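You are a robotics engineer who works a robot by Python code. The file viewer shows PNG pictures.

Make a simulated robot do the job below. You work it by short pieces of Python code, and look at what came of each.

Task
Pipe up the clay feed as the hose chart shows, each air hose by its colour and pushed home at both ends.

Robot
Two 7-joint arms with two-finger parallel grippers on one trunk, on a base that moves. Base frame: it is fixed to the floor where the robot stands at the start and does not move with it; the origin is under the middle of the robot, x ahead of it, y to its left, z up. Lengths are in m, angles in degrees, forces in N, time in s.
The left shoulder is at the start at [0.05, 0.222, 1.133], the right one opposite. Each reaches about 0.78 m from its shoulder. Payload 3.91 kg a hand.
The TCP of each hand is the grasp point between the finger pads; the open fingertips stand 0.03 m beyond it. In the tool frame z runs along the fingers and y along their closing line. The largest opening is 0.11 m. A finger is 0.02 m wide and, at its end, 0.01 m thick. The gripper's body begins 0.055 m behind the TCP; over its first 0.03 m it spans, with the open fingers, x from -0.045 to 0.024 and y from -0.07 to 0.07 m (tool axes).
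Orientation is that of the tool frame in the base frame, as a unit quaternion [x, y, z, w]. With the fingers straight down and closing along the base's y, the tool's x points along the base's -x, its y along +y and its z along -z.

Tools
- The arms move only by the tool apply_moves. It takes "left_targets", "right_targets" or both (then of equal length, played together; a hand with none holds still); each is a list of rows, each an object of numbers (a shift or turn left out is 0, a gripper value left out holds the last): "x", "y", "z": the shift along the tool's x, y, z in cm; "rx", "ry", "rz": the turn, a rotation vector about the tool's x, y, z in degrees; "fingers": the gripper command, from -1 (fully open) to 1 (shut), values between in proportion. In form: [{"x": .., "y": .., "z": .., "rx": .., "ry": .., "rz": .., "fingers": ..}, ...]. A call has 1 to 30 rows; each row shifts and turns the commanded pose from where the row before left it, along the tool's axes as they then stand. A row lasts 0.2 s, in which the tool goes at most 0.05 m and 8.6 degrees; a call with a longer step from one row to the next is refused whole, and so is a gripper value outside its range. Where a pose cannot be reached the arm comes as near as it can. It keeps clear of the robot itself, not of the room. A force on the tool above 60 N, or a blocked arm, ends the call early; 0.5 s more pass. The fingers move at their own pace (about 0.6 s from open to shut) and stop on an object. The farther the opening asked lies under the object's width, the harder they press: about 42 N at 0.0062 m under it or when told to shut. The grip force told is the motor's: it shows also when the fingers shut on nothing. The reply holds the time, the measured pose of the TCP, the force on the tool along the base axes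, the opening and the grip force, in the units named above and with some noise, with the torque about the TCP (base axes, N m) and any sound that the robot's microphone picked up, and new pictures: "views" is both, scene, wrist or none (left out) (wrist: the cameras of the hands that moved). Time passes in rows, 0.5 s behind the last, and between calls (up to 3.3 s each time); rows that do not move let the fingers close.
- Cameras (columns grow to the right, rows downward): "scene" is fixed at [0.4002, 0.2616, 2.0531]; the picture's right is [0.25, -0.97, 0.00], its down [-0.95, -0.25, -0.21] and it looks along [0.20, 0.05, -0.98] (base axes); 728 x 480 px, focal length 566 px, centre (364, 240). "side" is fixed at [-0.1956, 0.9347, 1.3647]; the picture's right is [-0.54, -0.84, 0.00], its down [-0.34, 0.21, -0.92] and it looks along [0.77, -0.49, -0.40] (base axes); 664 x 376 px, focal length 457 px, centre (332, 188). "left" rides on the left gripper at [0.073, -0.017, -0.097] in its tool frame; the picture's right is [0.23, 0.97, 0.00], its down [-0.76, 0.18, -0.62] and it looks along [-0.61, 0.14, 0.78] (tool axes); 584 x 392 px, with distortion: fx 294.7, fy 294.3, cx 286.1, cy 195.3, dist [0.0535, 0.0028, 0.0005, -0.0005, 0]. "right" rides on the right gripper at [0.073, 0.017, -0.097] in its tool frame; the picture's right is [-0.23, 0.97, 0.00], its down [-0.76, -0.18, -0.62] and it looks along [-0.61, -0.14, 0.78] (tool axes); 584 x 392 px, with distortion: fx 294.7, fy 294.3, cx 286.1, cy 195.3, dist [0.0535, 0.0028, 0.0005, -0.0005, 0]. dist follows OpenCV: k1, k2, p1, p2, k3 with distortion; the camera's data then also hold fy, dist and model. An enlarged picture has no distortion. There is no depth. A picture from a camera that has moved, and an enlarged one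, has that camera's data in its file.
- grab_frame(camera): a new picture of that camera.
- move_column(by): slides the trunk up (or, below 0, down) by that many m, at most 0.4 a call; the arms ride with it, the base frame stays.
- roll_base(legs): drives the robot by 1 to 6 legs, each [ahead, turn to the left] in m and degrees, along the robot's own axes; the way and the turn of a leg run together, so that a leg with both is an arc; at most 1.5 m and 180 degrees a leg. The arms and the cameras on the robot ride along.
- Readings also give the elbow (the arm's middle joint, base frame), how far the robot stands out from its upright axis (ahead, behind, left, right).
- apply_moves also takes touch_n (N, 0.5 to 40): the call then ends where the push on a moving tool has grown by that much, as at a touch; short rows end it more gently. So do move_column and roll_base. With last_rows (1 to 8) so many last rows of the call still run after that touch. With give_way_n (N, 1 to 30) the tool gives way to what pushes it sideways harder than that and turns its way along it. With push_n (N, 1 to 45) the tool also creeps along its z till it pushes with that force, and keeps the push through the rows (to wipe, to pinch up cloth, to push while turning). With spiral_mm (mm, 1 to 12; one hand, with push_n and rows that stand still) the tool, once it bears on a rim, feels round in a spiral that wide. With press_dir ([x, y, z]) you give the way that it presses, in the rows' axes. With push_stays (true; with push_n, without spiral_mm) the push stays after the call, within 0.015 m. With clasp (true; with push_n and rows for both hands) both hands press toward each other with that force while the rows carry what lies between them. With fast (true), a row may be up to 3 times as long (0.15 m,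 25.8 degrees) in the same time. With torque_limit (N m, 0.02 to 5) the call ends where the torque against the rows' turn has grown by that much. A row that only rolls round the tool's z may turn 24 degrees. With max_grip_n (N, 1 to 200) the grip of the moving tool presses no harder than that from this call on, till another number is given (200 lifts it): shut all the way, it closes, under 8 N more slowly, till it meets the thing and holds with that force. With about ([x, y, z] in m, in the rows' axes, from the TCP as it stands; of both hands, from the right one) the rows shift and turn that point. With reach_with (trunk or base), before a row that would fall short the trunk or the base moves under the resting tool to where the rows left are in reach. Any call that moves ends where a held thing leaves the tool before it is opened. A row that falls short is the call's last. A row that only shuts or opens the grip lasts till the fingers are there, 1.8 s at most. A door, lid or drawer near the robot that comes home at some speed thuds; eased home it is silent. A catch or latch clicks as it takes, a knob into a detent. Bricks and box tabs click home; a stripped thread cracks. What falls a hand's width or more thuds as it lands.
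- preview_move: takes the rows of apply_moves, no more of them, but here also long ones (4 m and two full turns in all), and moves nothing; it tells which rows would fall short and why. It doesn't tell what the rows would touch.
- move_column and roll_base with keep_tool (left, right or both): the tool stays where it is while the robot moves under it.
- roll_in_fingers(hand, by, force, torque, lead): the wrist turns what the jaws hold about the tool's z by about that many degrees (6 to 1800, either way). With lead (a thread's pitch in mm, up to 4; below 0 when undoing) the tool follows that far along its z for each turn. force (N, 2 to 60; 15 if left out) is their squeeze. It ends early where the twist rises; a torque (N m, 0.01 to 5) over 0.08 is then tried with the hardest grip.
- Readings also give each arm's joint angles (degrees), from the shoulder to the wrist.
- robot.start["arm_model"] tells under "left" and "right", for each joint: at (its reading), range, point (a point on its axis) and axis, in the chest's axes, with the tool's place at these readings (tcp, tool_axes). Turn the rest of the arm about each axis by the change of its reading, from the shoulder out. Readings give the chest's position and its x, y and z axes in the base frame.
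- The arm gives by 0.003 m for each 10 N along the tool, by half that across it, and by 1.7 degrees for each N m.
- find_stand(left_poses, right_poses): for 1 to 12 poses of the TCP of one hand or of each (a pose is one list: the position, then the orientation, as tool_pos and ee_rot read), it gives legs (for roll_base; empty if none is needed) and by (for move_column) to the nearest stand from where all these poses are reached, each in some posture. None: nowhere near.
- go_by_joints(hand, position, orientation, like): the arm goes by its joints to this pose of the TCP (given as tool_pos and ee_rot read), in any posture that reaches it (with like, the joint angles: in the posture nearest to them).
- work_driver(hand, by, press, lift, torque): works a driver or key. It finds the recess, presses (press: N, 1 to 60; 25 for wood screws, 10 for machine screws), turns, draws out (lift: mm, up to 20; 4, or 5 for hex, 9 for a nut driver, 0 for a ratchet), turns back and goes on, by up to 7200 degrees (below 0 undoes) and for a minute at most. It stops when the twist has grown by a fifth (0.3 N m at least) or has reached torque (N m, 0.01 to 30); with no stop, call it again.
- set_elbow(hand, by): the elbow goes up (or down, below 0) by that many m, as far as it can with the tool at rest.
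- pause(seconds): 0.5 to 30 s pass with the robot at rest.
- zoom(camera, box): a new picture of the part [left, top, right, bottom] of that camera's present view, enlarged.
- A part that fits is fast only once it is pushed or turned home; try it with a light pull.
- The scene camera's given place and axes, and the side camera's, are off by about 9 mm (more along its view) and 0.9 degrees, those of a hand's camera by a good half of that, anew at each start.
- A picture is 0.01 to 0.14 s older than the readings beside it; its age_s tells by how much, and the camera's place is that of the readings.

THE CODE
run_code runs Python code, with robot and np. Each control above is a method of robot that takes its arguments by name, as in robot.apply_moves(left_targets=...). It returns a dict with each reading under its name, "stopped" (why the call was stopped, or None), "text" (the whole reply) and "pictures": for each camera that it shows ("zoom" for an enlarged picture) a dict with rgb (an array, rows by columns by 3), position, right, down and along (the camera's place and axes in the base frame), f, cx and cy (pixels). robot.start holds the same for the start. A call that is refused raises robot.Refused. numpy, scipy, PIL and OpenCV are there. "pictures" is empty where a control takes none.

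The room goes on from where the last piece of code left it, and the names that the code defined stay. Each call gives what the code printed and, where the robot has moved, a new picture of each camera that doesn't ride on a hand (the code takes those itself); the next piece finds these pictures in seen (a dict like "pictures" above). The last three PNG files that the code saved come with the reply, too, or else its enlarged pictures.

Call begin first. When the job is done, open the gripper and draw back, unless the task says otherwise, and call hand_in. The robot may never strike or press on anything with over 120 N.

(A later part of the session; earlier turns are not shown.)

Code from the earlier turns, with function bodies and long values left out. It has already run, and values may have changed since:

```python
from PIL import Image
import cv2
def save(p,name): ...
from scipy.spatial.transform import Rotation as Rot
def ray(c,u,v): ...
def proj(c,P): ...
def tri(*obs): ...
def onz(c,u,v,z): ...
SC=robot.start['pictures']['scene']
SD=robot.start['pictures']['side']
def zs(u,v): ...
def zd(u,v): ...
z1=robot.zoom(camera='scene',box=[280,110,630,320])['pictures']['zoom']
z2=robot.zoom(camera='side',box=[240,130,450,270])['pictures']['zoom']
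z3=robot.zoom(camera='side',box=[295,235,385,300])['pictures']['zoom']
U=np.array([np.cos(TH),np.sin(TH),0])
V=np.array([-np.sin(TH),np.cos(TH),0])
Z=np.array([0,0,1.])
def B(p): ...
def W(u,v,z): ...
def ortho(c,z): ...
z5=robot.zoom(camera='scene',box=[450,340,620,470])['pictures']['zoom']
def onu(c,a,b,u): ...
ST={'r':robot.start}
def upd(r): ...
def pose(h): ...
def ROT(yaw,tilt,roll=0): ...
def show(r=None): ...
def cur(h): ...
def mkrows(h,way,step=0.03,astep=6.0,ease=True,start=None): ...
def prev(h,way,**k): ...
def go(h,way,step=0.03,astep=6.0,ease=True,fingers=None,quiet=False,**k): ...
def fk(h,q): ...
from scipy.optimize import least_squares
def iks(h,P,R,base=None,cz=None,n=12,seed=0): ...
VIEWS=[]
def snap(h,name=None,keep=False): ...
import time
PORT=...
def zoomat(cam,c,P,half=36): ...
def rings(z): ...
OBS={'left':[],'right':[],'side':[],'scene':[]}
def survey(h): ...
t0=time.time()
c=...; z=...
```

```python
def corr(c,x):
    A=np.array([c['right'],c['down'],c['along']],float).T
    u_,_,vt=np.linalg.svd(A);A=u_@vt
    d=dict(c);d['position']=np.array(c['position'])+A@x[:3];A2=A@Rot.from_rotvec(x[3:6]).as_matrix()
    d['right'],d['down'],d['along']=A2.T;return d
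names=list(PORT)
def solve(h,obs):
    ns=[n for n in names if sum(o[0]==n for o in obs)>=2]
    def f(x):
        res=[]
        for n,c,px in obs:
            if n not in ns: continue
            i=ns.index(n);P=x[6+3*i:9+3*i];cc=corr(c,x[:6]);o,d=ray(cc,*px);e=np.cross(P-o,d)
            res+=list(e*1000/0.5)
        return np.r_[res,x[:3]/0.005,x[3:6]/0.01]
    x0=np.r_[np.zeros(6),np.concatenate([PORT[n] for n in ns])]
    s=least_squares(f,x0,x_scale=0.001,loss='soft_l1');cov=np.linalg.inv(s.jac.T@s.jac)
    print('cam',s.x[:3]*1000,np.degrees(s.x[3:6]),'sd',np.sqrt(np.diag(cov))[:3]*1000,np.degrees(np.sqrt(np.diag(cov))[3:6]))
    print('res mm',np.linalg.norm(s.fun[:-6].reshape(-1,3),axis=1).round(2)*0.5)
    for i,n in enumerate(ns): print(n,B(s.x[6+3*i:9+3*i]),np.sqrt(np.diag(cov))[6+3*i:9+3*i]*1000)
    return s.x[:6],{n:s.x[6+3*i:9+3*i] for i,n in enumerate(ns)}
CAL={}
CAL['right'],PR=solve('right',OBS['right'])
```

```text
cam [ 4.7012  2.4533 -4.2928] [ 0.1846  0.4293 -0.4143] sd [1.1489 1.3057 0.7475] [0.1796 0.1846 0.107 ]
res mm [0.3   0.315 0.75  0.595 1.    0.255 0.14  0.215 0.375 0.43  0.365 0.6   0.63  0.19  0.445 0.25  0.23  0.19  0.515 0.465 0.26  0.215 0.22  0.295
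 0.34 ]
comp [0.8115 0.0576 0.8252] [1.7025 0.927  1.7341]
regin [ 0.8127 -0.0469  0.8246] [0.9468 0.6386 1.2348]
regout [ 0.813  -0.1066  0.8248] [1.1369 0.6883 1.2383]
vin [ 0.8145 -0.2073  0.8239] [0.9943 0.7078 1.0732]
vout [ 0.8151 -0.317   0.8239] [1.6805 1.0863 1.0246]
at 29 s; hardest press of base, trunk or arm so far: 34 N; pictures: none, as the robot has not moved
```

```python
PORT.update(PR);PORT['tank']=W(0.8105,0.231,0.8255)
UF=0.813
_go=go
def shoulder(h):
    r=ST['r'];return np.array(r['chest position'])+np.array(r['chest axes']).T@np.array([0.05,0.222 if h=='left' else -0.222,0])
def worst(h,p,R,S=None):
    S=shoulder(h) if S is None else S;w=p-0.19*R.apply([0,0,1]);d=np.linalg.norm(w-S);ax=(w-S)/d
    a=(0.298**2-0.2887**2+d*d)/(2*d);r=np.sqrt(max(0,0.298**2-a*a));c=S+a*ax
    s=r*np.sqrt(1-(ax@V)**2)
    return (c@V-s,c@V+s,w@V,d)
class Halt(Exception): pass
def go(h,way,lim=-0.405,allow=False,**k):
    if isinstance(way,tuple): way=[way]
    p,R=cur(h)
    for p1,R1 in way:
        p1=p if p1 is None else np.array(p1);R1=R if R1 is None else R1
        for s in np.linspace(0.1,1,10):
            lo,hi,wv,d=worst(h,p+(p1-p)*s,R*Rot.from_rotvec((R.inv()*R1).as_rotvec()*s))
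            if lo<lim or wv<-0.45 or hi>0.62 or d>0.583: raise Halt('guard: elbow %.3f..%.3f wrist v %.3f reach %.3f at %s'%(lo,hi,wv,d,B(p+(p1-p)*s)))
        p,R=p1,R1
    r=_go(h,way,**k)
    if r['stopped'] and not allow: raise Halt(r['stopped'])
    return r
def _go(h,way,step=0.03,astep=6.0,ease=True,fingers=None,quiet=False,**k):
    rows,end=mkrows(h,way,step,astep,ease)
    if fingers is not None: rows[0]['fingers']=fingers
    for i in range(0,len(rows),30):
        r=upd(robot.apply_moves(**{h+'_targets':rows[i:i+30]},**k))
        if r['stopped']: break
    e=pose(h)[0]-end[0];ea=np.degrees((pose(h)[1].inv()*end[1]).magnitude())
    ex=[l for l in r['text'].split('\n') if not l.startswith(('left_','right_','clock','trunk','robot x','stands','chest','hardest press of base, trunk or arm so far: 34 N','stops so far','right joints allow','left joints allow'))]
    if not quiet or r['stopped'] or ex or np.linalg.norm(e)>0.003: print(h,'err mm',(B(e)*1000).round(1),'deg %.1f'%ea,'F',B(np.array(r[h+'_force'])).round(1),'w',r[h+'_gripper_width'],'el',B(np.array(r[h+'_elbow'])).round(2),'q',np.round(r[h+'_joint angles']).astype(int),r['stopped'],ex)
    return r
def rings(z):
    g=z['rgb'].astype(float).min(2);g=cv2.GaussianBlur(g,(0,0),1.0);out=[]
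    hi=np.percentile(g,99.3)
    for fr in (0.62,0.75,0.5,0.85):
        m=(g>hi*fr).astype('u1');cs,hier=cv2.findContours(m,cv2.RETR_CCOMP,cv2.CHAIN_APPROX_NONE)
        for i,cn in enumerate(cs):
            if hier[0,i,3]!=-1 or hier[0,i,2]==-1 or len(cn)<50: continue
            e=cv2.fitEllipse(cn);A=np.pi*e[1][0]*e[1][1]/4
            if abs(cv2.contourArea(cn)/A-1)>0.03: continue
            ch=max([cs[j] for j in range(len(cs)) if hier[0,j,3]==i],key=len)
            if len(ch)<15: continue
            e2=cv2.fitEllipse(ch);ra=cv2.contourArea(ch)/A
            if not 0.08<ra<0.35 or np.hypot(e[0][0]-e2[0][0],e[0][1]-e2[0][1])>0.08*e[1][1]: continue
            pts=np.array([B(onu(z,a,b,UF))[1:] for a,b in cn[::3,0]])
            ee=cv2.fitEllipse((pts*1000).astype('f4'))
            if not(17<ee[1][0]<28 and ee[1][1]/ee[1][0]<1.25): continue
            out.append((proj(z,W(UF,ee[0][0]/1000,ee[0][1]/1000)),ee,ra))
        if out: break
    return out
go('right',(W(0.62,-0.03,1.08),ROT(0,10)))
prev('left',[(W(0.62,0.30,1.02),ROT(0,10))])
go('left',(W(0.62,0.30,1.02),ROT(0,0)))
c=survey('left');save(c,'a.png')
```

```text
right err mm [-2.3  1.2  0.7] deg 0.1 F [-0.3  0.2 -0.3] w 0.1101 el [ 0.53 -0.3   1.2 ] q [ 103   20  -80  100   94 -100   81] None []
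every row is in reach
left err mm [-2.   0.9 -0.2] deg 0.1 F [-0.4 -0.7 -1.4] w 0.1098 el [0.38 0.43 1.31] q [-32 135  24 106 124 -67  32] None []
[('tank', [229.5, 823.8], [22.1, 22.2], 0.19)]
at 34 s; hardest press of base, trunk or arm so far: 34 N; pictures: scene, side, a.png
```

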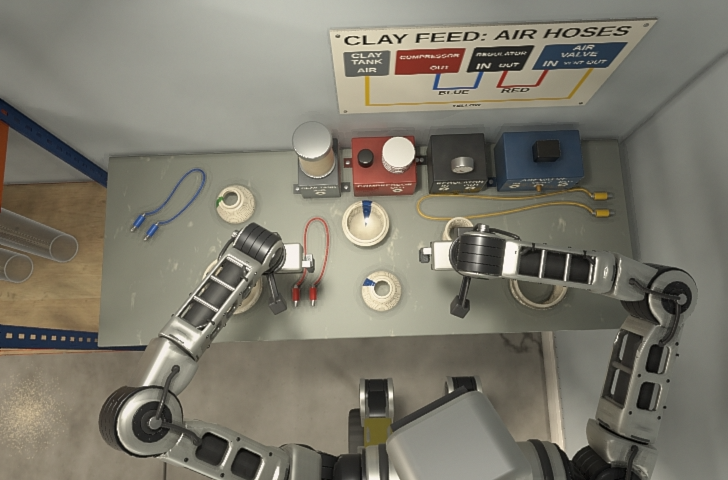

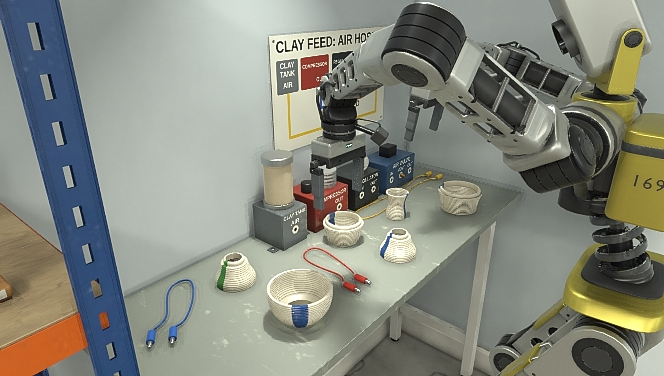

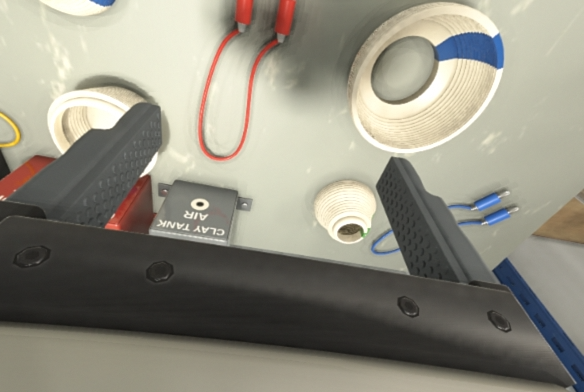

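```python
LV=[c]
for (u,v,z,yaw,t,ro) in [(0.68,0.25,0.95,0,20,0),(0.68,0.21,0.95,-35,20,0),(0.71,0.24,0.93,-10,30,0),(0.69,0.22,0.95,30,15,0),(0.66,0.33,0.96,-40,25,0),(0.60,0.24,0.96,-25,25,15),(0.66,0.24,0.96,-5,10,-15),(0.56,0.27,1.0,0,0,0)]:
    go('left',(W(u,v,z),ROT(yaw,t,ro)));upd(robot.pause(seconds=0.5));c=survey('left');LV.append(c)
save(c,'a.png')
CAL['left'],PL=solve('left',OBS['left'])
```

```text
left err mm [ 0.4 -1.3 -1.3] deg 0.3 F [0.1 0.3 0.1] w 0.1098 el [0.43 0.42 1.27] q [-48 137  33 111  92 -45  60] None []
[('tank', [228.9, 823.6], [22.1, 22.2], 0.19), ('comp', [54.5, 823.8], [21.6, 21.7], 0.22)]
left err mm [1.3 1.7 2.4] deg 0.3 F [ 0.2 -0.7 -0.1] w 0.1098 el [0.43 0.42 1.25] q [-54 134  41 107 104 -44  15] None []
[('tank', [228.4, 822.4], [22.2, 22.3], 0.19), ('comp', [53.2, 822.5], [21.6, 21.7], 0.22), ('regin', [-51.3, 822.6], [21.8, 21.8], 0.2)]
left err mm [ 0.2 -0.1 -1.9] deg 0.1 F [0.2 0.8 0. ] w 0.1098 el [0.44 0.42 1.25] q [-54 136  33 110  75 -35  61] None []
[('tank', [230.1, 824.2], [21.9, 22.1], 0.19), ('comp', [57.1, 824.3], [21.4, 21.5], 0.22)]
left err mm [-0.6  2.6  1.8] deg 0.1 F [-0.4 -0.8  0.1] w 0.1098 el [0.47 0.38 1.27] q [-56 145  43 102  97 -60  88] None []
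[('tank', [229.7, 825.4], [22.0, 22.2], 0.19)]
left err mm [-0.4 -1.9  0.3] deg 0.5 F [ 0.2  0.6 -0.3] w 0.1098 el [0.35 0.5  1.19] q [-49 108  41 107 104 -52 -13] None []
[('tank', [229.2, 821.8], [22.3, 22.4], 0.19), ('comp', [53.8, 821.6], [21.3, 21.6], 0.24)]
left err mm [ 0.8  1.8 -0.2] deg 0.4 F [-0.3  0.8 -0.4] w 0.1098 el [0.38 0.47 1.24] q [-48 120  40 135  65 -61  51] None []
[('tank', [229.0, 821.5], [22.2, 22.3], 0.19), ('comp', [53.7, 821.3], [21.5, 21.7], 0.23)]
left err mm [ 0.2 -2.  -0.8] deg 0.1 F [ 0.5 -0.5 -1.2] w 0.1098 el [0.41 0.45 1.24] q [-54 126  43 105 114 -53  33] None []
[('tank', [229.6, 823.9], [22.1, 22.2], 0.19), ('regin', [-49.3, 822.9], [21.7, 21.9], 0.2), ('regout', [-108.8, 822.7], [21.5, 21.7], 0.21)]
left err mm [0.6 2.6 1.8] deg 0.2 F [ 0.7 -0.9  0. ] w 0.1098 el [0.36 0.47 1.27] q [-35 122  35 122 111 -73  48] None []
[]
cam [ 0.8621 -0.3318 -3.3268] [-0.2103  0.3777 -0.0153] sd [1.8918 2.0869 1.565 ] [0.2043 0.2702 0.2173]
res mm [0.51  0.84  0.695 0.35  0.43  0.405 0.455 1.105 0.2   0.205 0.115 0.085 0.3   0.545 0.405]
tank [0.8146 0.2322 0.8224] [0.9203 0.8967 1.5104]
comp [0.8164 0.0541 0.8213] [1.9719 1.1862 1.3788]
regin [ 0.7999 -0.0303  0.8354] [11.1255  8.2535  8.0457]
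at 56 s; hardest press of base, trunk or arm so far: 34 N; pictures: scene, side, a.png
```

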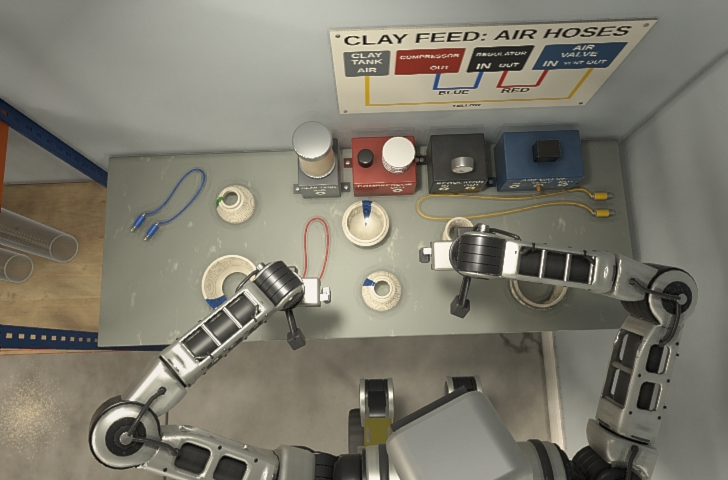

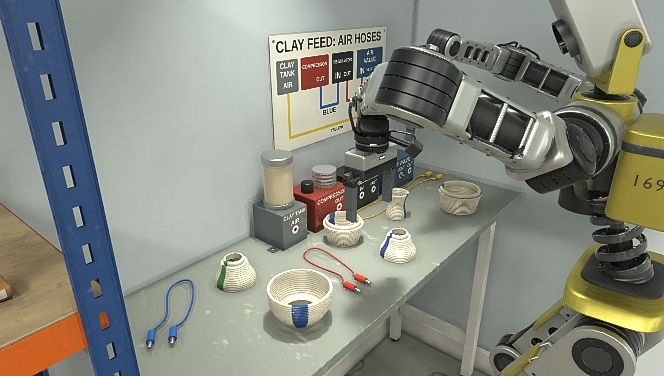

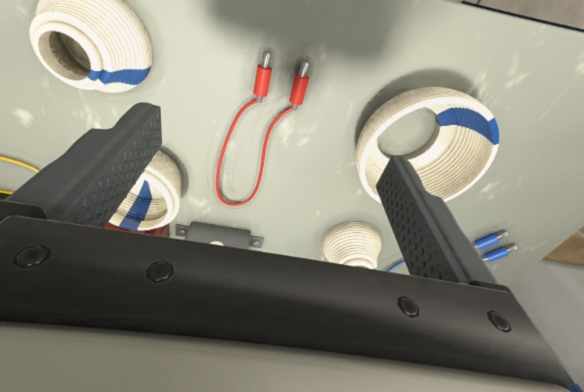

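```python
def colmask(rgb,col):
    h=cv2.cvtColor(rgb,cv2.COLOR_RGB2HSV).astype(int);H,S,Vv=h[...,0],h[...,1],h[...,2]
    if col=='red': return ((H<9)|(H>170))&(S>110)&(Vv>50)
    if col=='blue': return (H>98)&(H<122)&(S>110)&(Vv>50)
    return (H>17)&(H<32)&(S>120)&(Vv>70)
def blobs(z,col,rad):
    m=colmask(z['rgb'],col).astype('u1');m=cv2.morphologyEx(m,cv2.MORPH_CLOSE,np.ones((5,5),'u1'))
    k=cv2.getStructuringElement(cv2.MORPH_ELLIPSE,(int(rad)*2+1,)*2);o=cv2.morphologyEx(m,cv2.MORPH_OPEN,k)
    n,lab,st,ce=cv2.connectedComponentsWithStats(o);return [(ce[i],st[i,4]) for i in range(1,n)]
def nz(z): return {k:v for k,v in z.items() if k!='rgb'}
cl=snap('left');zl=robot.zoom(camera='left',box=[230,40,335,110])['pictures']['zoom'];save(zl,'a.png');print(blobs(zl,'red',14))
zb=robot.zoom(camera='side',box=[135,270,215,360])['pictures']['zoom'];save(zb,'b.png');print(blobs(zb,'blue',9))
zbl=robot.zoom(camera='left',box=[450,215,540,275])['pictures']['zoom'];save(zbl,'c.png');print(blobs(zbl,'blue',10))
zbs=robot.zoom(camera='scene',box=[110,155,250,250])['pictures']['zoom'];print(blobs(zbs,'blue',9))
print(blobs(z3,'red',14),blobs(z1,'red',3))
print(blobs(z1,'yellow',4),blobs(z2,'yellow',4))
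```

```text
[(array([179.1454, 229.8695]), np.int32(12624)), (array([380.8881, 274.8248]), np.int32(12307)), (array([328.2988, 383.812 ]), np.int32(415))]
[(array([ 71.1854, 205.1172]), np.int32(43834)), (array([323.8905, 258.1185]), np.int32(1443)), (array([232.7655, 273.1599]), np.int32(1488))]
[(array([238.4851, 158.7718]), np.int32(5442)), (array([304.5, 170.5]), np.int32(572)), (array([296.4236, 241.1075]), np.int32(5179))]
[(array([157.5517, 334.5806]), np.int32(1936)), (array([224.0331, 379.8426]), np.int32(1931))]
[(array([445.6169, 250.3827]), np.int32(2412)), (array([383.5889, 295.6443]), np.int32(2547))] [(array([272.3143,  81.2229]), np.int32(175)), (array([204.8164, 146.3116]), np.int32(9728)), (array([ 32.711 , 404.3994]), np.int32(353)), (array([ 68.4633, 403.5678]), np.int32(354))]
[(array([181.    ,   3.8846]), np.int32(78)), (array([424.306 ,   2.1343]), np.int32(268)), (array([538., 182.]), np.int32(75)), (array([363.5401, 195.1604]), np.int32(187)), (array([667.1274, 200.2005]), np.int32(369)), (array([670.5, 235.5]), np.int32(368))] [(array([242.1314,   2.9854]), np.int32(137)), (array([187.1964,  18.9464]), np.int32(112)), (array([554.9899, 118.399 ]), np.int32(198)), (array([585.0352, 124.3944]), np.int32(142))]
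at 56 s; hardest press of base, trunk or arm so far: 34 N; pictures: a.png, b.png, c.png
```

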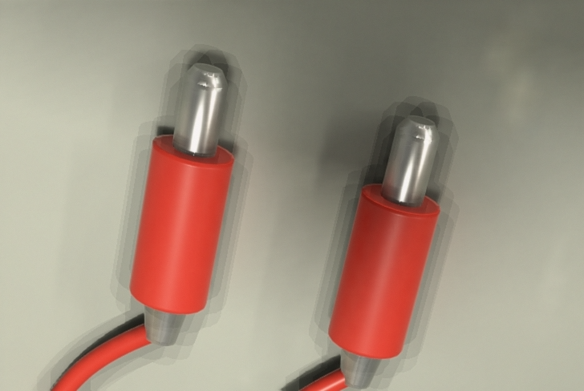

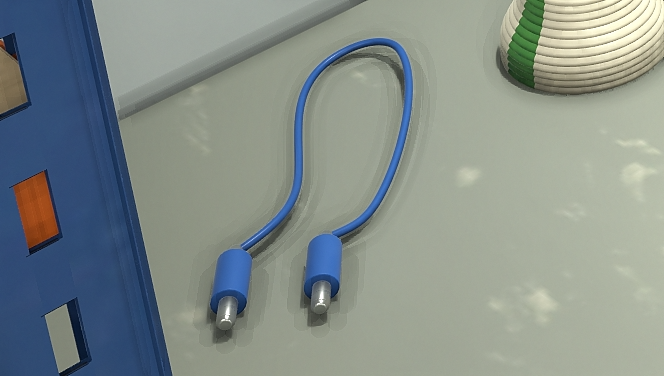

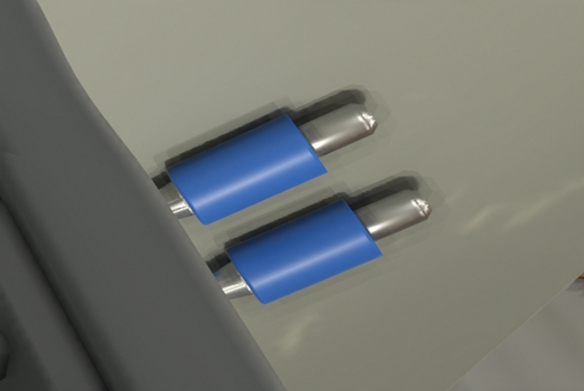

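```python
ALL=[('left',)+o for o in OBS['left']]+[('right',)+o for o in OBS['right']]
for n,a,b in [('tank',(84,194),(199,267)),('comp',(244,189),(317,206)),('regin',(340,185),(377,175)),('regout',(396,183),(410,158)),('vin',(487,179),(457,133)),('vout',(589,177),(506,108)),('y1',(667.1,200.2),(555,118.4)),('y2',(670.5,235.5),(585,124.4))]:
    ALL+=[('scene',n,nz(z1),a),('side',n,nz(z2),b)]
ALL+=[('left','r2',nz(zl),(179.1,229.9)),('left','r1',nz(zl),(380.9,274.8)),('side','r2',nz(z3),(445.6,250.4)),('side','r1',nz(z3),(383.6,295.6)),('scene','r1',nz(z1),(32.7,404.4)),('scene','r2',nz(z1),(68.5,403.6)),
 ('left','b2',nz(zbl),(244,169)),('left','b1',nz(zbl),(303,251)),('side','b2',nz(zb),(323.9,264)),('side','b1',nz(zb),(232,280)),('scene','b1',nz(zbs),(157.6,334.6)),('scene','b2',nz(zbs),(224,379.8))]
cams=['left','right','scene','side'];pn=names+['r1','r2','b1','b2','y1','y2']
P0={**PORT,'r1':W(.6,.29,.782),'r2':W(.6,.25,.782),'b1':W(.78,.66,.782),'b2':W(.76,.62,.782),'y1':W(.8,-.42,.782),'y2':W(.76,-.42,.782)}
def fj(x):
    res=[];P={n:x[24+3*i:27+3*i] for i,n in enumerate(pn)}
    for h,n,c,px in ALL:
        k=cams.index(h);o,d=ray(corr(c,x[6*k:6*k+6]),*px);s=0.0005+0.001*np.linalg.norm(P[n]-o) if k<2 else 0.0008
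        res+=list(np.cross(P[n]-o,d)/s)
    for k in range(4): res+=list(x[6*k:6*k+3]/(0.004 if k<2 else np.array([.009,.009,.018])))+list(x[6*k+3:6*k+6]/(0.008 if k<2 else 0.016))
    zp=np.array([P[n][2] for n in names]);res+=list((zp-zp.mean())/0.0003)
    zq=np.array([P[n][2] for n in pn[6:]]);res+=list((zq-zq.mean())/0.0005)
    b=np.array([B(P[n]) for n in names]);co=np.polyfit(b[:,1],b[:,0],1);res+=list((b[:,0]-np.polyval(co,b[:,1]))/0.0003)
    return np.array(res)
s=least_squares(fj,np.r_[np.zeros(24),np.concatenate([P0[n] for n in pn])],x_scale=0.001,loss='soft_l1')
sd=np.sqrt(np.diag(np.linalg.inv(s.jac.T@s.jac)))
for k,h in enumerate(cams):
    CAL[h]=s.x[6*k:6*k+6];print(h,(CAL[h][:3]*1000).round(1),np.degrees(CAL[h][3:]).round(2),(sd[6*k:6*k+3]*1000).round(1))
PT={n:s.x[24+3*i:27+3*i] for i,n in enumerate(pn)}
for i,n in enumerate(pn): print(n,B(PT[n]),(sd[24+3*i:27+3*i]*1000).round(1))
print(np.linalg.norm(s.fun[:3*len(ALL)].reshape(-1,3),axis=1).round(1))
zc=corr(zl,CAL['left']);zz=PT['r2'][2]
for n,a in [('tip',(209,65)),('front',(194,152)),('back',(167,300)),('barb',(161,345)),('l',(142,225)),('r',(221,237)),('tl',(177,115)),('tr',(221,122))]: print(n,B(onz(zc,*a,zz)))
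```

```text
left [ 4.8 -0.7 -0.5] [-0.07 -0.22 -0.26] [1.4 1.7 1.3]
right [ 4.7  1.2 -3.6] [ 0.09  0.3  -0.35] [1.4 1.4 0.9]
scene [ 8.1  2.4 -8.3] [-0.68 -0.9  -0.42] [7.1 8.8 3.3]
side [ 7.9 -5.7 -9.2] [ 0.4  -0.07  0.13] [4.  4.8 4.9]
tank [0.8125 0.2326 0.823 ] [0.8 0.8 1. ]
comp [0.8131 0.0573 0.8231] [0.7 0.8 1. ]
regin [ 0.8135 -0.0475  0.8231] [0.7 0.8 1. ]
regout [ 0.8138 -0.1077  0.8231] [0.8 0.9 1. ]
vin [ 0.8143 -0.2076  0.8231] [0.9 0.9 1. ]
vout [ 0.8146 -0.3176  0.8231] [1.1 1.1 1. ]
r1 [0.5884 0.2945 0.7862] [0.9 1.  1.5]
r2 [0.5885 0.2556 0.7862] [0.9 0.9 1.5]
b1 [0.769  0.6586 0.7862] [1.6 2.3 1.4]
b2 [0.7467 0.6267 0.7863] [1.5 2.1 1.4]
y1 [ 0.7954 -0.4145  0.786 ] [1.8 2.  1.4]
y2 [ 0.7539 -0.4149  0.7864] [1.7 1.9 1.4]
[0.8 0.6 0.9 0.8 0.4 0.7 1.4 2.2 0.3 0.9 0.5 0.8 0.6 0.6 0.6 0.6 0.5 0.9 0.7 0.7 1.4 0.3 0.4 0.3 0.8 0.6 0.7 0.6 0.8 0.4 0.7 0.2 0.2 0.1 0.8 0.6 0.2
 0.2 0.1 0.8 0.8 0.5 0.2 0.6 0.3 0.7 0.3 0.5 1.7 1.3 0.6 1.  0.1 1.1 1.7 0.8 1.2 0.3 0.4 0.4 0.3 0.1 0.5 0.3 0.3 0.2 0.2 0.3 0. ]
tip [0.5594 0.2555 0.7862]
front [0.5744 0.2556 0.7862]
back [0.6022 0.2555 0.7862]
barb [0.6112 0.2558 0.7862]
l [0.5893 0.2485 0.7862]
r [0.5882 0.2633 0.7862]
tl [0.5688 0.2515 0.7862]
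tr [0.5682 0.2594 0.7862]
at 56 s; hardest press of base, trunk or arm so far: 34 N; pictures: none, as the robot has not moved
```

```python
for n in names: PORT[n]=PT[n]
ZT=0.7785
def C(h,c): return corr(c,CAL[h])
Z1=C('scene',z1);Z2=C('side',z2);SCc=C('scene',SC);SDc=C('side',SD)
for n,a,b in [('tanktop',(67,86),(148,66)),('cyl',(246,114),(276,104)),('bowl',(179,257),(328,239)),('vase',(374,273),(473,168)),('cone',(213,393),(477,273)),('vtop',(554,100),(448,40)),('gauge',(380,137),(378,88)),('valTR',(633,160),(519,63))]:
    print(n,B(tri((Z1,*a),(Z2,*b))[0]))
for n,a,b in [('bigbowlL',(231,283),(300,287)),('greenpot',(230,197),(234,257)),('bowlR',(541,280),(460,187))]:
    print(n,B(tri((SCc,*a),(SDc,*b))[0]))
for n,a in [('c1',(98,346)),('c2',(642,327)),('c3',(109,155)),('c4',(620,139))]: print(n,B(onz(SCc,*a,ZT)))
for a in [(555,340),(565,440)]: print('wall',B(onz(SCc,*a,0.08)))
print('corner',[B(onu(SCc,*a,0.955)) for a in [(625,137),(680,95),(725,57)]])
for zz in (0,0.3,0.6,0.9): print('post',zz,B(onz(SCc,182,347,zz)),B(onz(SCc,90,337,zz)),B(onz(SCc,5,340,zz)))
for a in [(165,370),(120,270),(60,10)]:
    o,d=ray(SDc,*a);print('side post',[B(o+d*k).round(3) for k in (0.4,0.5,0.6,0.7)])
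za=robot.zoom(camera='side',box=[440,200,664,376])['pictures']['zoom'];save(za,'a.png')
zb_=robot.zoom(camera='scene',box=[320,350,520,480])['pictures']['zoom'];save(zb_,'b.png')
def omap(c,z=0.782,name='c.png',ur=(1.0,0.45),vr=(0.8,-0.6),s=1000):
    uu,vv=np.meshgrid(np.arange(ur[0],ur[1],-1/s),np.arange(vr[0],vr[1],-1/s),indexing='ij')
    P=uu[...,None]*U+vv[...,None]*V+z*Z-c['position']
    zz=P@c['along'];x=(P@c['right'])/zz;y=(P@c['down'])/zz
    if c.get('dist') is not None:
        r2=x*x+y*y;k=1+c['dist'][0]*r2+c['dist'][1]*r2*r2;x=x*k;y=y*k
    x[zz<=0]=1e3
    im=cv2.remap(c['rgb'],(c['cx']+c['f']*x).astype('f4'),(c['cy']+c.get('fy',c['f'])*y).astype('f4'),cv2.INTER_CUBIC)
    g=0.1 if s<1500 else 0.05
    for v in np.arange(-0.6,0.81,g):
        x=int(round((vr[0]-v)*s));cv2.line(im,(x,0),(x,8),(255,0,0),1);cv2.putText(im,'%.2f'%v,(x-14,22),0,0.4,(255,0,0))
    for u in np.arange(0.3,1.01,g):
        y=int(round((ur[0]-u)*s));cv2.line(im,(0,y),(8,y),(255,0,0),1);cv2.putText(im,'%.2f'%u,(10,y+4),0,0.4,(255,0,0))
    if name: Image.fromarray(im).save(name)
    return im
omap(SCc);
```

```text
tanktop [0.8664 0.2322 1.0106]
cyl [0.8641 0.0593 0.9244]
bowl [0.7364 0.1313 0.838 ]
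vase [ 0.7077 -0.0734  0.8526]
cone [0.589  0.0997 0.8399]
vtop [ 0.8681 -0.2573  0.9166]
gauge [ 0.8379 -0.0783  0.9107]
valTR [ 0.8164 -0.3465  0.8749]
bigbowlL [0.6091 0.4259 0.8457]
greenpot [0.8044 0.4333 0.8394]
bowlR [ 0.5966 -0.2416  0.8456]
c1 [0.4861 0.7403 0.7785]
c2 [ 0.4923 -0.4765  0.7785]
c3 [0.9366 0.7422 0.7785]
c4 [ 0.9351 -0.4794  0.7785]
wall [ 0.4777 -0.5028  0.08  ]
wall [ 0.1504 -0.505   0.08  ]
corner [array([ 0.955 , -0.5112,  0.7382]), array([ 0.955 , -0.5232,  0.9686]), array([ 0.955 , -0.5223,  1.1213])]
post 0 [0.4929 0.8089 0.    ] [0.5382 1.1442 0.    ] [0.5365 1.4532 0.    ]
post 0.3 [0.4873 0.7095 0.3   ] [0.526 0.996 0.3  ] [0.5246 1.26   0.3   ]
post 0.6 [0.4817 0.6102 0.6   ] [0.5138 0.8478 0.6   ] [0.5126 1.0668 0.6   ]
post 0.9 [0.4761 0.5108 0.9   ] [0.5016 0.6997 0.9   ] [0.5007 0.8737 0.9   ]
side post [array([0.347, 0.831, 1.107]), array([0.415, 0.801, 1.041]), array([0.483, 0.771, 0.974]), array([0.552, 0.74 , 0.907])]
side post [array([0.398, 0.828, 1.175]), array([0.479, 0.797, 1.125]), array([0.56 , 0.767, 1.075]), array([0.642, 0.736, 1.025])]
side post [array([0.448, 0.811, 1.363]), array([0.542, 0.777, 1.361]), array([0.636, 0.742, 1.358]), array([0.73 , 0.707, 1.356])]
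at 56 s; hardest press of base, trunk or arm so far: 34 N; pictures: a.png, b.png, c.png
```

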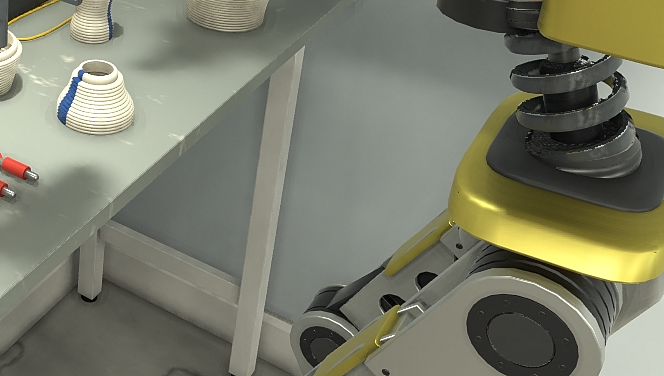

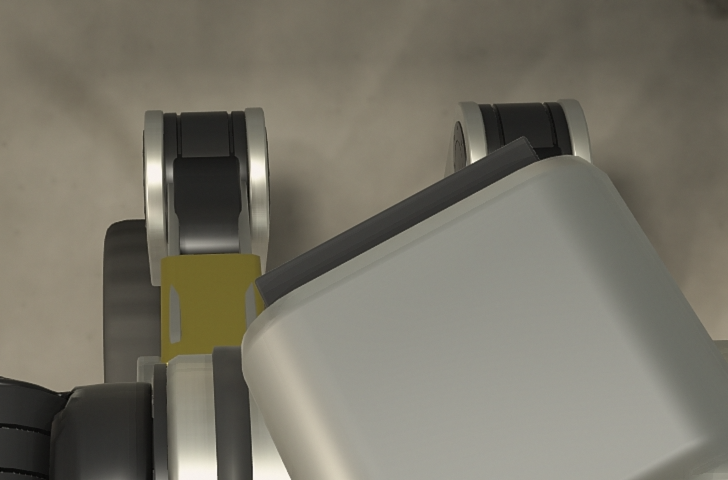

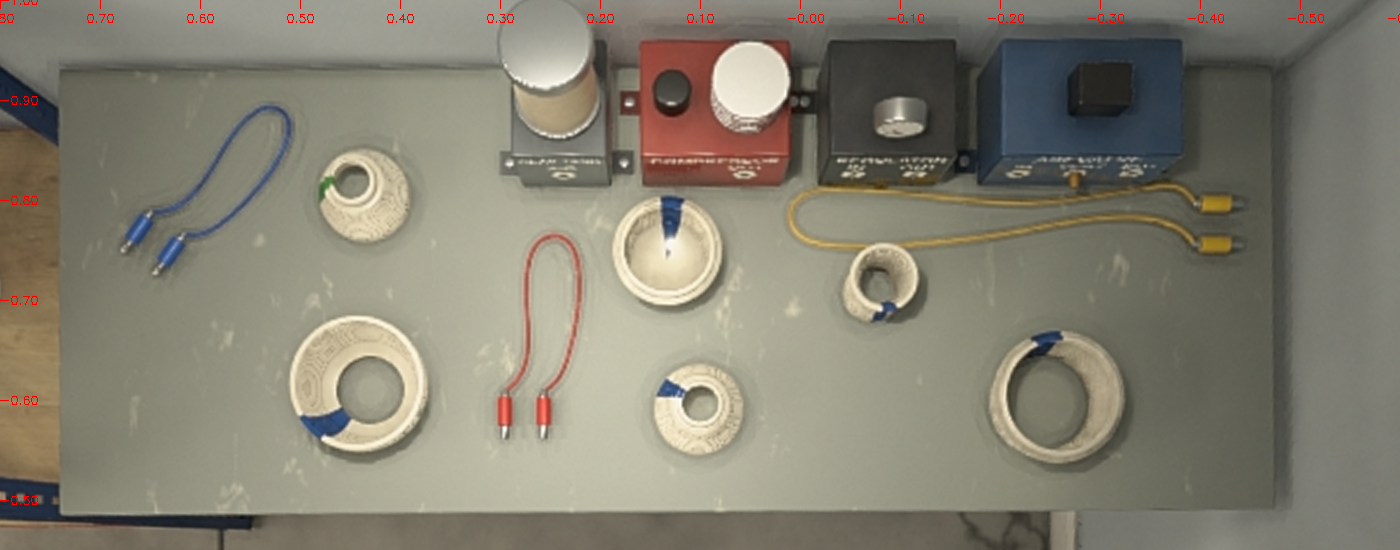

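```python
go('left',(W(0.50,0.30,1.08),ROT(0,0)))
r=upd(robot.roll_base(legs=[[-0.1,0],[0,31],[0.233,0],[0,-31]]));show();print(r['text'].split('chest axes')[1])
```

```text
left err mm [-1.2  0.  -0.2] deg 0.4 F [ 0.  -0.3 -0.1] w 0.1098 el [0.29 0.5  1.24] q [-13 110  35 128 118 -94  47] None []
left B [0.6085 0.4076 1.0804] yaw -1.6 tilt -0.2 roll -0.1 F [ 0.2 -0.4  0.2] w 0.1098 g 0.0 q [-13.0, 109.7, 34.7, 127.8, 118.1, -93.9, 47.3] el [0.407 0.611 1.242]
right B [0.7172 0.0756 1.0794] yaw -2.3 tilt 10.2 roll -0.1 F [-0.6  0.4  0.3] w 0.1101 g 0.1 q [102.5, 19.2, -79.9, 99.2, 94.0, -100.6, 81.0] el [ 0.62  -0.197  1.204]
base [0.298  0.1137] 15.0 chest z 1.1375 stopped None t 63.3
: [[0.9661, 0.258, 0.0], [-0.258, 0.9661, 0.0002], [0.0001, -0.0002, 1.0]]
hardest press of base, trunk or arm so far: 34 N
stops so far: 1
at 63 s; hardest press of base, trunk or arm so far: 34 N; pictures: scene, side
```

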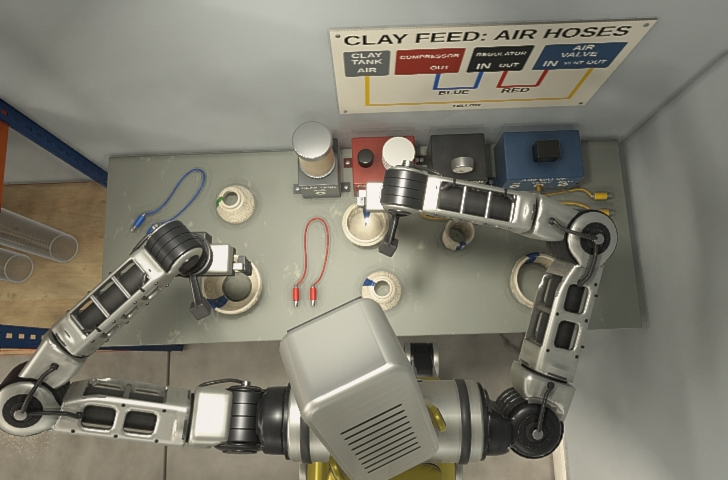

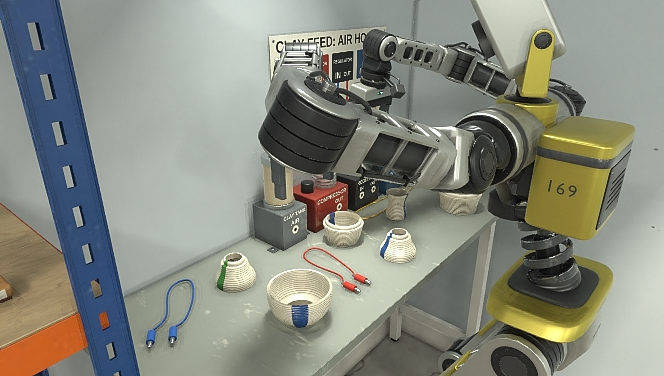

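```python
def look(h,name='a.png',flip=True):
    c=C(h,snap(h))
    if name: Image.fromarray(np.ascontiguousarray(c['rgb'][::-1,::-1]) if flip else c['rgb']).save(name)
    return c
def zoomc(h,P,half=40):
    c=look(h,None) if h in('left','right') else (SCc if h=='scene' else SDc)
    z=zoomat(h,c,P,half)
    if z is None: return None
    z=C(h,z)
    if h in('left','right'): z['tp'],z['tR']=pose(h)
    return z
def ports(h,which=None):
    out={}
    for n in which or names:
        z=zoomc(h,PORT[n],48)
        if z is None: continue
        for px,ee,ra in rings(z):
            P=B(onu(z,*px,PORT[n]@U));e=P-B(PORT[n])
            if np.linalg.norm(e)<0.02: out[n]=P;print(n,P,'d mm',(e*1000).round(1),np.round(ee[1],1))
    return out
go('right',(W(0.68,-0.20,1.0),ROT(-20,15)));upd(robot.pause(seconds=0.5));ports('right')
prev('right',[(W(0.74,-0.385,0.97),ROT(-90,20))])
go('right',(W(0.74,-0.385,0.97),ROT(-90,20)));upd(robot.pause(seconds=0.5));c=look('right')
```

```text
right err mm [ 0.5 -2.2 -0.4] deg 0.2 F [-0.8  0.2 -1.9] w 0.1101 el [ 0.44 -0.39  1.14] q [ 92  73 -82 125  82 -93  69] None []
regin [ 0.8135 -0.0477  0.8217] d mm [ 0.  -0.1 -1.3] [21.8 22. ]
regout [ 0.8138 -0.1078  0.8215] d mm [ 0.  -0.2 -1.7] [21.7 21.8]
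vin [ 0.8143 -0.2084  0.821 ] d mm [ 0.  -0.8 -2.1] [21.7 22. ]
vout [ 0.8146 -0.3192  0.8209] d mm [ 0.  -1.6 -2.3] [21.7 21.9]
every row is in reach
right err mm [0.5 1.3 2.9] deg 0.1 F [-0.8 -0.3  0.1] w 0.1101 el [ 0.46 -0.38  1.13] q [ 86  69 -83  88  69 -98 105] None []
at 71 s; hardest press of base, trunk or arm so far: 34 N; pictures: scene, side, a.png
```

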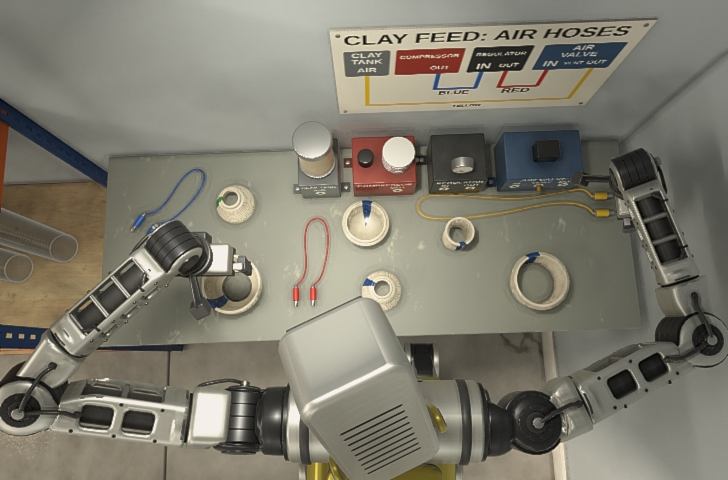

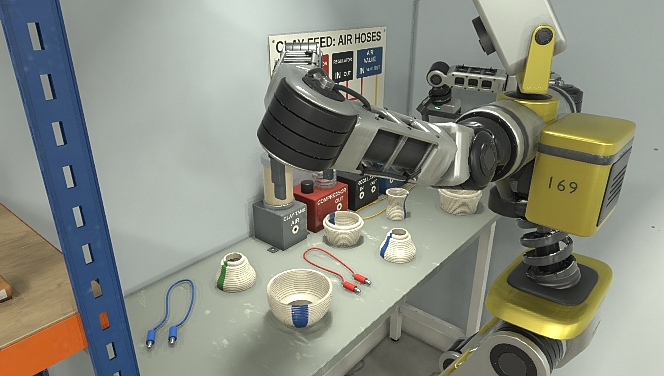

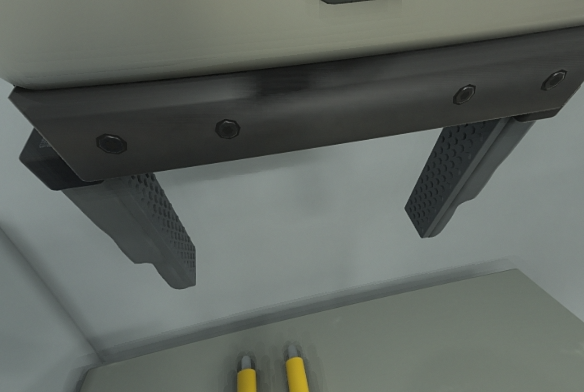

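```python
def projN(c,P):
    q=np.asarray(P)-c['position'];z=q@c['along'];x=q@c['right']/z;y=q@c['down']/z
    if c.get('dist') is not None:
        r2=x*x+y*y;k=1+c['dist'][0]*r2+c['dist'][1]*r2*r2;x=x*k;y=y*k
    return np.c_[c['cx']+c['f']*x,c['cy']+c.get('fy',c['f'])*y]
def circ(P,a,r,n=24):
    e1=np.cross(a,[0.01,0.02,1]);e1/=np.linalg.norm(e1);e2=np.cross(a,e1);t=np.linspace(0,2*np.pi,n,endpoint=False)
    return P+r*(np.outer(np.cos(t),e1)+np.outer(np.sin(t),e2))
def hull(c,P,a,s0=-0.014,s1=0.014,r=0.0075):
    return cv2.convexHull(projN(c,np.r_[circ(P+a*s0,a,r),circ(P+a*s1,a,r)]).astype('f4'))
def axis(yaw,pitch=0):
    y=np.radians(yaw);p=np.radians(pitch);return (U*np.cos(y)+V*np.sin(y))*np.cos(p)+Z*np.sin(p)
def drawplug(im,c,P,a,colr=(0,255,0)):
    cv2.polylines(im,[hull(c,P,a).round().astype(int)],True,colr,1)
    pts=np.r_[circ(P+a*0.014,a,0.004),circ(P+a*0.026,a,0.004),circ(P+a*0.029,a,0.0022)]
    cv2.polylines(im,[cv2.convexHull(projN(c,pts).astype('f4')).round().astype(int)],True,colr,1)
def sleeve_pts(z,col,P):
    px=proj(z,P);sc=z['f']/((P-z['position'])@z['along'])
    m=colmask(z['rgb'],col).astype('u1');m=cv2.morphologyEx(m,cv2.MORPH_CLOSE,np.ones((5,5),'u1'))
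    k=cv2.getStructuringElement(cv2.MORPH_ELLIPSE,(int(sc*0.0032)*2+1,)*2);o=cv2.morphologyEx(m,cv2.MORPH_OPEN,k)
    n,lab,st,ce=cv2.connectedComponentsWithStats(o)
    i=1+np.argmin(np.linalg.norm(ce[1:]-px,axis=1))
    mm=(cv2.dilate((lab==i).astype('u1'),np.ones((5,5),'u1'))&m)
    cn=max(cv2.findContours(mm,cv2.RETR_EXTERNAL,cv2.CHAIN_APPROX_NONE)[0],key=len)[:,0].astype(float)
    return cn[::max(1,len(cn)//120)],ce[i],sc
def fitplug(zs_,col,P,yaw,name='b.png',freez=False,pitch=0):
    if isinstance(zs_,dict): zs_=[zs_]
    D=[sleeve_pts(z,col,P) for z in zs_]
    if not freez: P=onz(zs_[0],*D[0][1],P[2])
    elif len(zs_)>1: P=tri(*[(z,*d[1]) for z,d in zip(zs_,D)])[0]
    def mk(x): return P+W(x[0],x[1],x[3] if freez else 0)/1000,axis(yaw+x[2],pitch+(x[4] if freez else 0))
    def f(x):
        Q,a=mk(x);res=[]
        for z,(cn,ce,sc) in zip(zs_,D):
            H=hull(z,Q,a);res+=[cv2.pointPolygonTest(H,(float(p[0]),float(p[1])),True)/sc*1000 for p in cn]
        return np.array(res)
    def jac(x):
        f0=f(x);return np.array([(f(x+np.eye(len(x))[i]*0.05)-f0)/0.05 for i in range(len(x))]).T
    s=least_squares(f,np.zeros(5 if freez else 3),jac=jac,loss='soft_l1',f_scale=0.2);Q,a=mk(s.x)
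    ims=[]
    for z in zs_:
        im=z['rgb'].copy();drawplug(im,z,Q,a);ims.append(cv2.resize(im,(584,392)))
    if name: Image.fromarray(np.hstack(ims)).save(name)
    print(col,'B',B(Q),'yaw %.1f'%(yaw+s.x[2]),'pitch %.1f'%(pitch+s.x[4]) if freez else '','res %.2f'%np.median(abs(s.fun)))
    return Q,yaw+s.x[2]
go('right',(W(0.755,-0.335,0.93),ROT(-90,5)));upd(robot.pause(seconds=0.5));c=look('right')
zz=zoomc('right',(PT['y1']+PT['y2'])/2,70)
Y1=fitplug(zz,'yellow',PT['y1'],-90);Y2=fitplug(zz,'yellow',PT['y2'],-90,'c.png')
```

```text
right err mm [-0.6 -0.8 -1.9] deg 0.1 F [0.8 0.2 0.6] w 0.1101 el [ 0.47 -0.38  1.12] q [ 79  66 -80  84  81 -91 106] None []
yellow B [ 0.7979 -0.4162  0.786 ] yaw -90.7  res 0.22
yellow B [ 0.7572 -0.4149  0.7864] yaw -90.9  res 0.21
at 73 s; hardest press of base, trunk or arm so far: 34 N; pictures: scene, side, a.png, b.png, c.png
```

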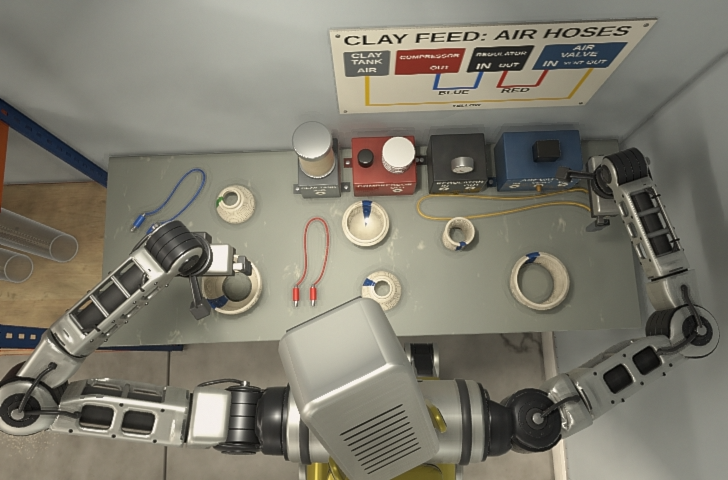

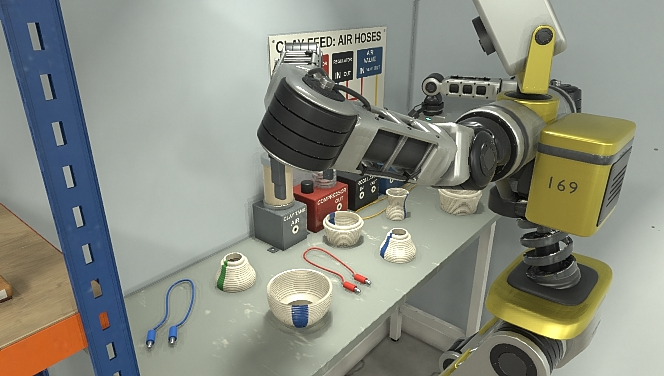

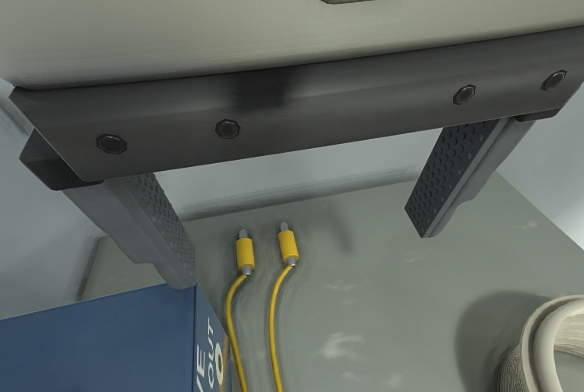

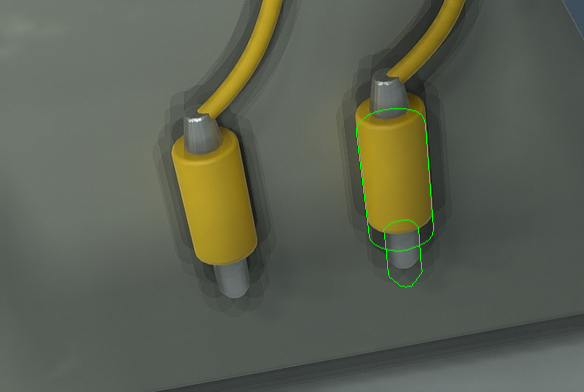

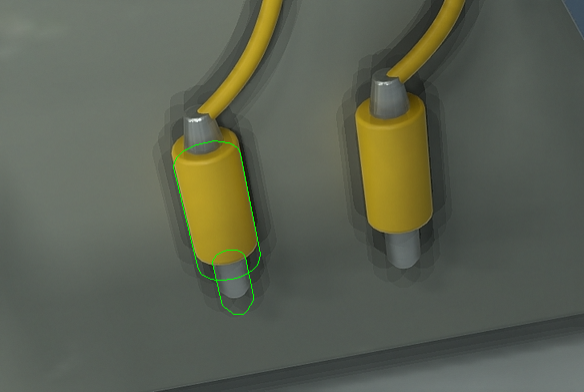

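```python
def sleeve_pts(z,col,P):
    px=proj(z,P);sc=z['f']/((P-z['position'])@z['along'])
    m=colmask(z['rgb'],col).astype('u1');m=cv2.morphologyEx(m,cv2.MORPH_CLOSE,np.ones((5,5),'u1'))
    k=cv2.getStructuringElement(cv2.MORPH_ELLIPSE,(int(sc*0.0032)*2+1,)*2);o=cv2.morphologyEx(m,cv2.MORPH_OPEN,k)
    n,lab,st,ce=cv2.connectedComponentsWithStats(o)
    i=1+np.argmin(np.linalg.norm(ce[1:]-px,axis=1))
    kk=cv2.getStructuringElement(cv2.MORPH_ELLIPSE,(int(sc*0.0035)*2+1,)*2)
    mm=(cv2.dilate((lab==i).astype('u1'),kk)&m);n2,l2=cv2.connectedComponents(mm);mm=(l2==np.bincount(l2[lab==i]).argmax()).astype('u1')
    h=cv2.convexHull(cv2.findNonZero(mm));mm=cv2.fillConvexPoly(np.zeros_like(mm),h,1)
    cn=max(cv2.findContours(mm,cv2.RETR_EXTERNAL,cv2.CHAIN_APPROX_NONE)[0],key=len)[:,0].astype(float)
    M=cv2.moments(mm)
    return cn[::max(1,len(cn)//120)],np.array([M['m10'],M['m01']])/M['m00'],sc
Y1=fitplug(zz,'yellow',PT['y1'],-90);Y2=fitplug(zz,'yellow',PT['y2'],-90,'c.png')
def fl(a,b): return 583-a,391-b
print('box corner',B(onu(c,*fl(196,283),0.8147)),B(onz(c,*fl(196,283),0.8785)),B(onz(c,*fl(0,319),0.8785)))
def tool(c,P): return c['tR'].inv().apply(P-c['tp'])
def onplane(c,a,b,P,n):
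    o,d=ray(c,a,b);return o+d*((P-o)@n)/(d@n)
X_,Y_,Z_=c['tR'].as_matrix().T
for a in [(421,238),(405,209)]: print('tip',tool(c,onplane(c,*fl(*a),c['tp']-0.055*Y_,Y_)))
for a in [(196,285),(196,252)]: print('tip',tool(c,onplane(c,*fl(*a),c['tp']+0.055*Y_,Y_)))
for a in [(87,181),(533,115),(8,97)]: print('rail',tool(c,onplane(c,*fl(*a),c['tp']+0.024*X_,X_)))
Z5=C('scene',z5);R0c=C('right',robot.start['pictures']['right']);print(proj(Z5,R0c['position']),Z5['f']/np.linalg.norm(R0c['position']-Z5['position']))
```

```text
yellow B [ 0.7979 -0.4126  0.786 ] yaw -91.0  res 0.10
yellow B [ 0.7573 -0.4113  0.7864] yaw -91.2  res 0.09
box corner [ 0.8147 -0.3343  0.8857] [ 0.8166 -0.3385  0.8785] [ 0.905  -0.3427  0.8785]
tip [ 0.0109 -0.055   0.0321]
tip [-0.0076 -0.055   0.0317]
tip [0.0163 0.055  0.021 ]
tip [0.0003 0.055  0.0213]
rail [ 0.024   0.0568 -0.0546]
rail [ 0.024  -0.0477 -0.0535]
rail [ 0.024   0.0574 -0.0738]
[234.4986 360.9863] 2397.20552698533
at 73 s; hardest press of base, trunk or arm so far: 34 N; pictures: b.png, c.png
```

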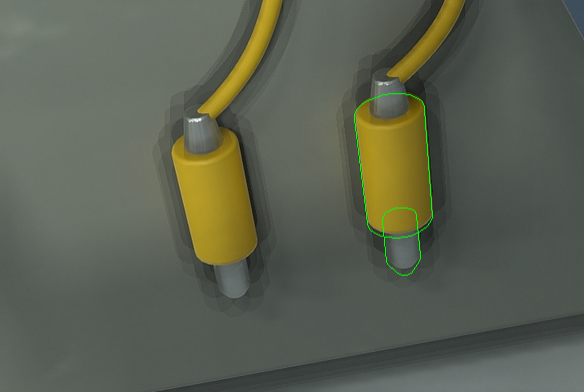

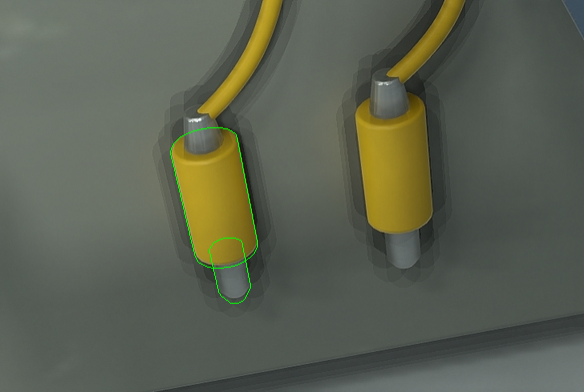

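```python
def fcmd(w): return float(np.clip(1-2*w/0.11,-1,1))
def grip(h,w,n=4,**k):
    r=upd(robot.apply_moves(**{h+'_targets':[dict(fingers=fcmd(w))]+[dict(x=0)]*n},**k));print(h,'width',r[h+'_gripper_width'],'grip',r[h+'_grip_force'],'F',B(np.array(r[h+'_force'])).round(1),r['stopped']);return r
FT={}
def fingershots(h):
    tp,tR=pose(h);w=ST['r'][h+'_gripper_width'];ims=[]
    for s in(-1,1):
        z=zoomc(h,tp+tR.apply([0,s*w/2,0.026]),48);z['w']=w;z['s']=s;FT.setdefault(h,[]).append(z)
        im=cv2.convertScaleAbs(z['rgb'],alpha=1.7)
        for x in(-.01,.01):
            cv2.circle(im,tuple(proj(z,tp+tR.apply([x,s*w/2,0.03])).round().astype(int)),3,(255,0,0),1)
        ims.append(im)
    return np.hstack(ims)
a1=fingershots('right');b1=fingershots('left')
grip('right',0.03);grip('left',0.03)
a2=fingershots('right');b2=fingershots('left')
Image.fromarray(np.vstack([a1,a2])).save('a.png');Image.fromarray(np.vstack([b1,b2])).save('b.png')
```

```text
right width 0.0302 grip 0.0 F [-0.4  0.   0.7] None
left width 0.0299 grip 0.1 F [-0.5 -0.8 -0.3] None
at 76 s; hardest press of base, trunk or arm so far: 34 N; pictures: scene, side, a.png, b.png
```

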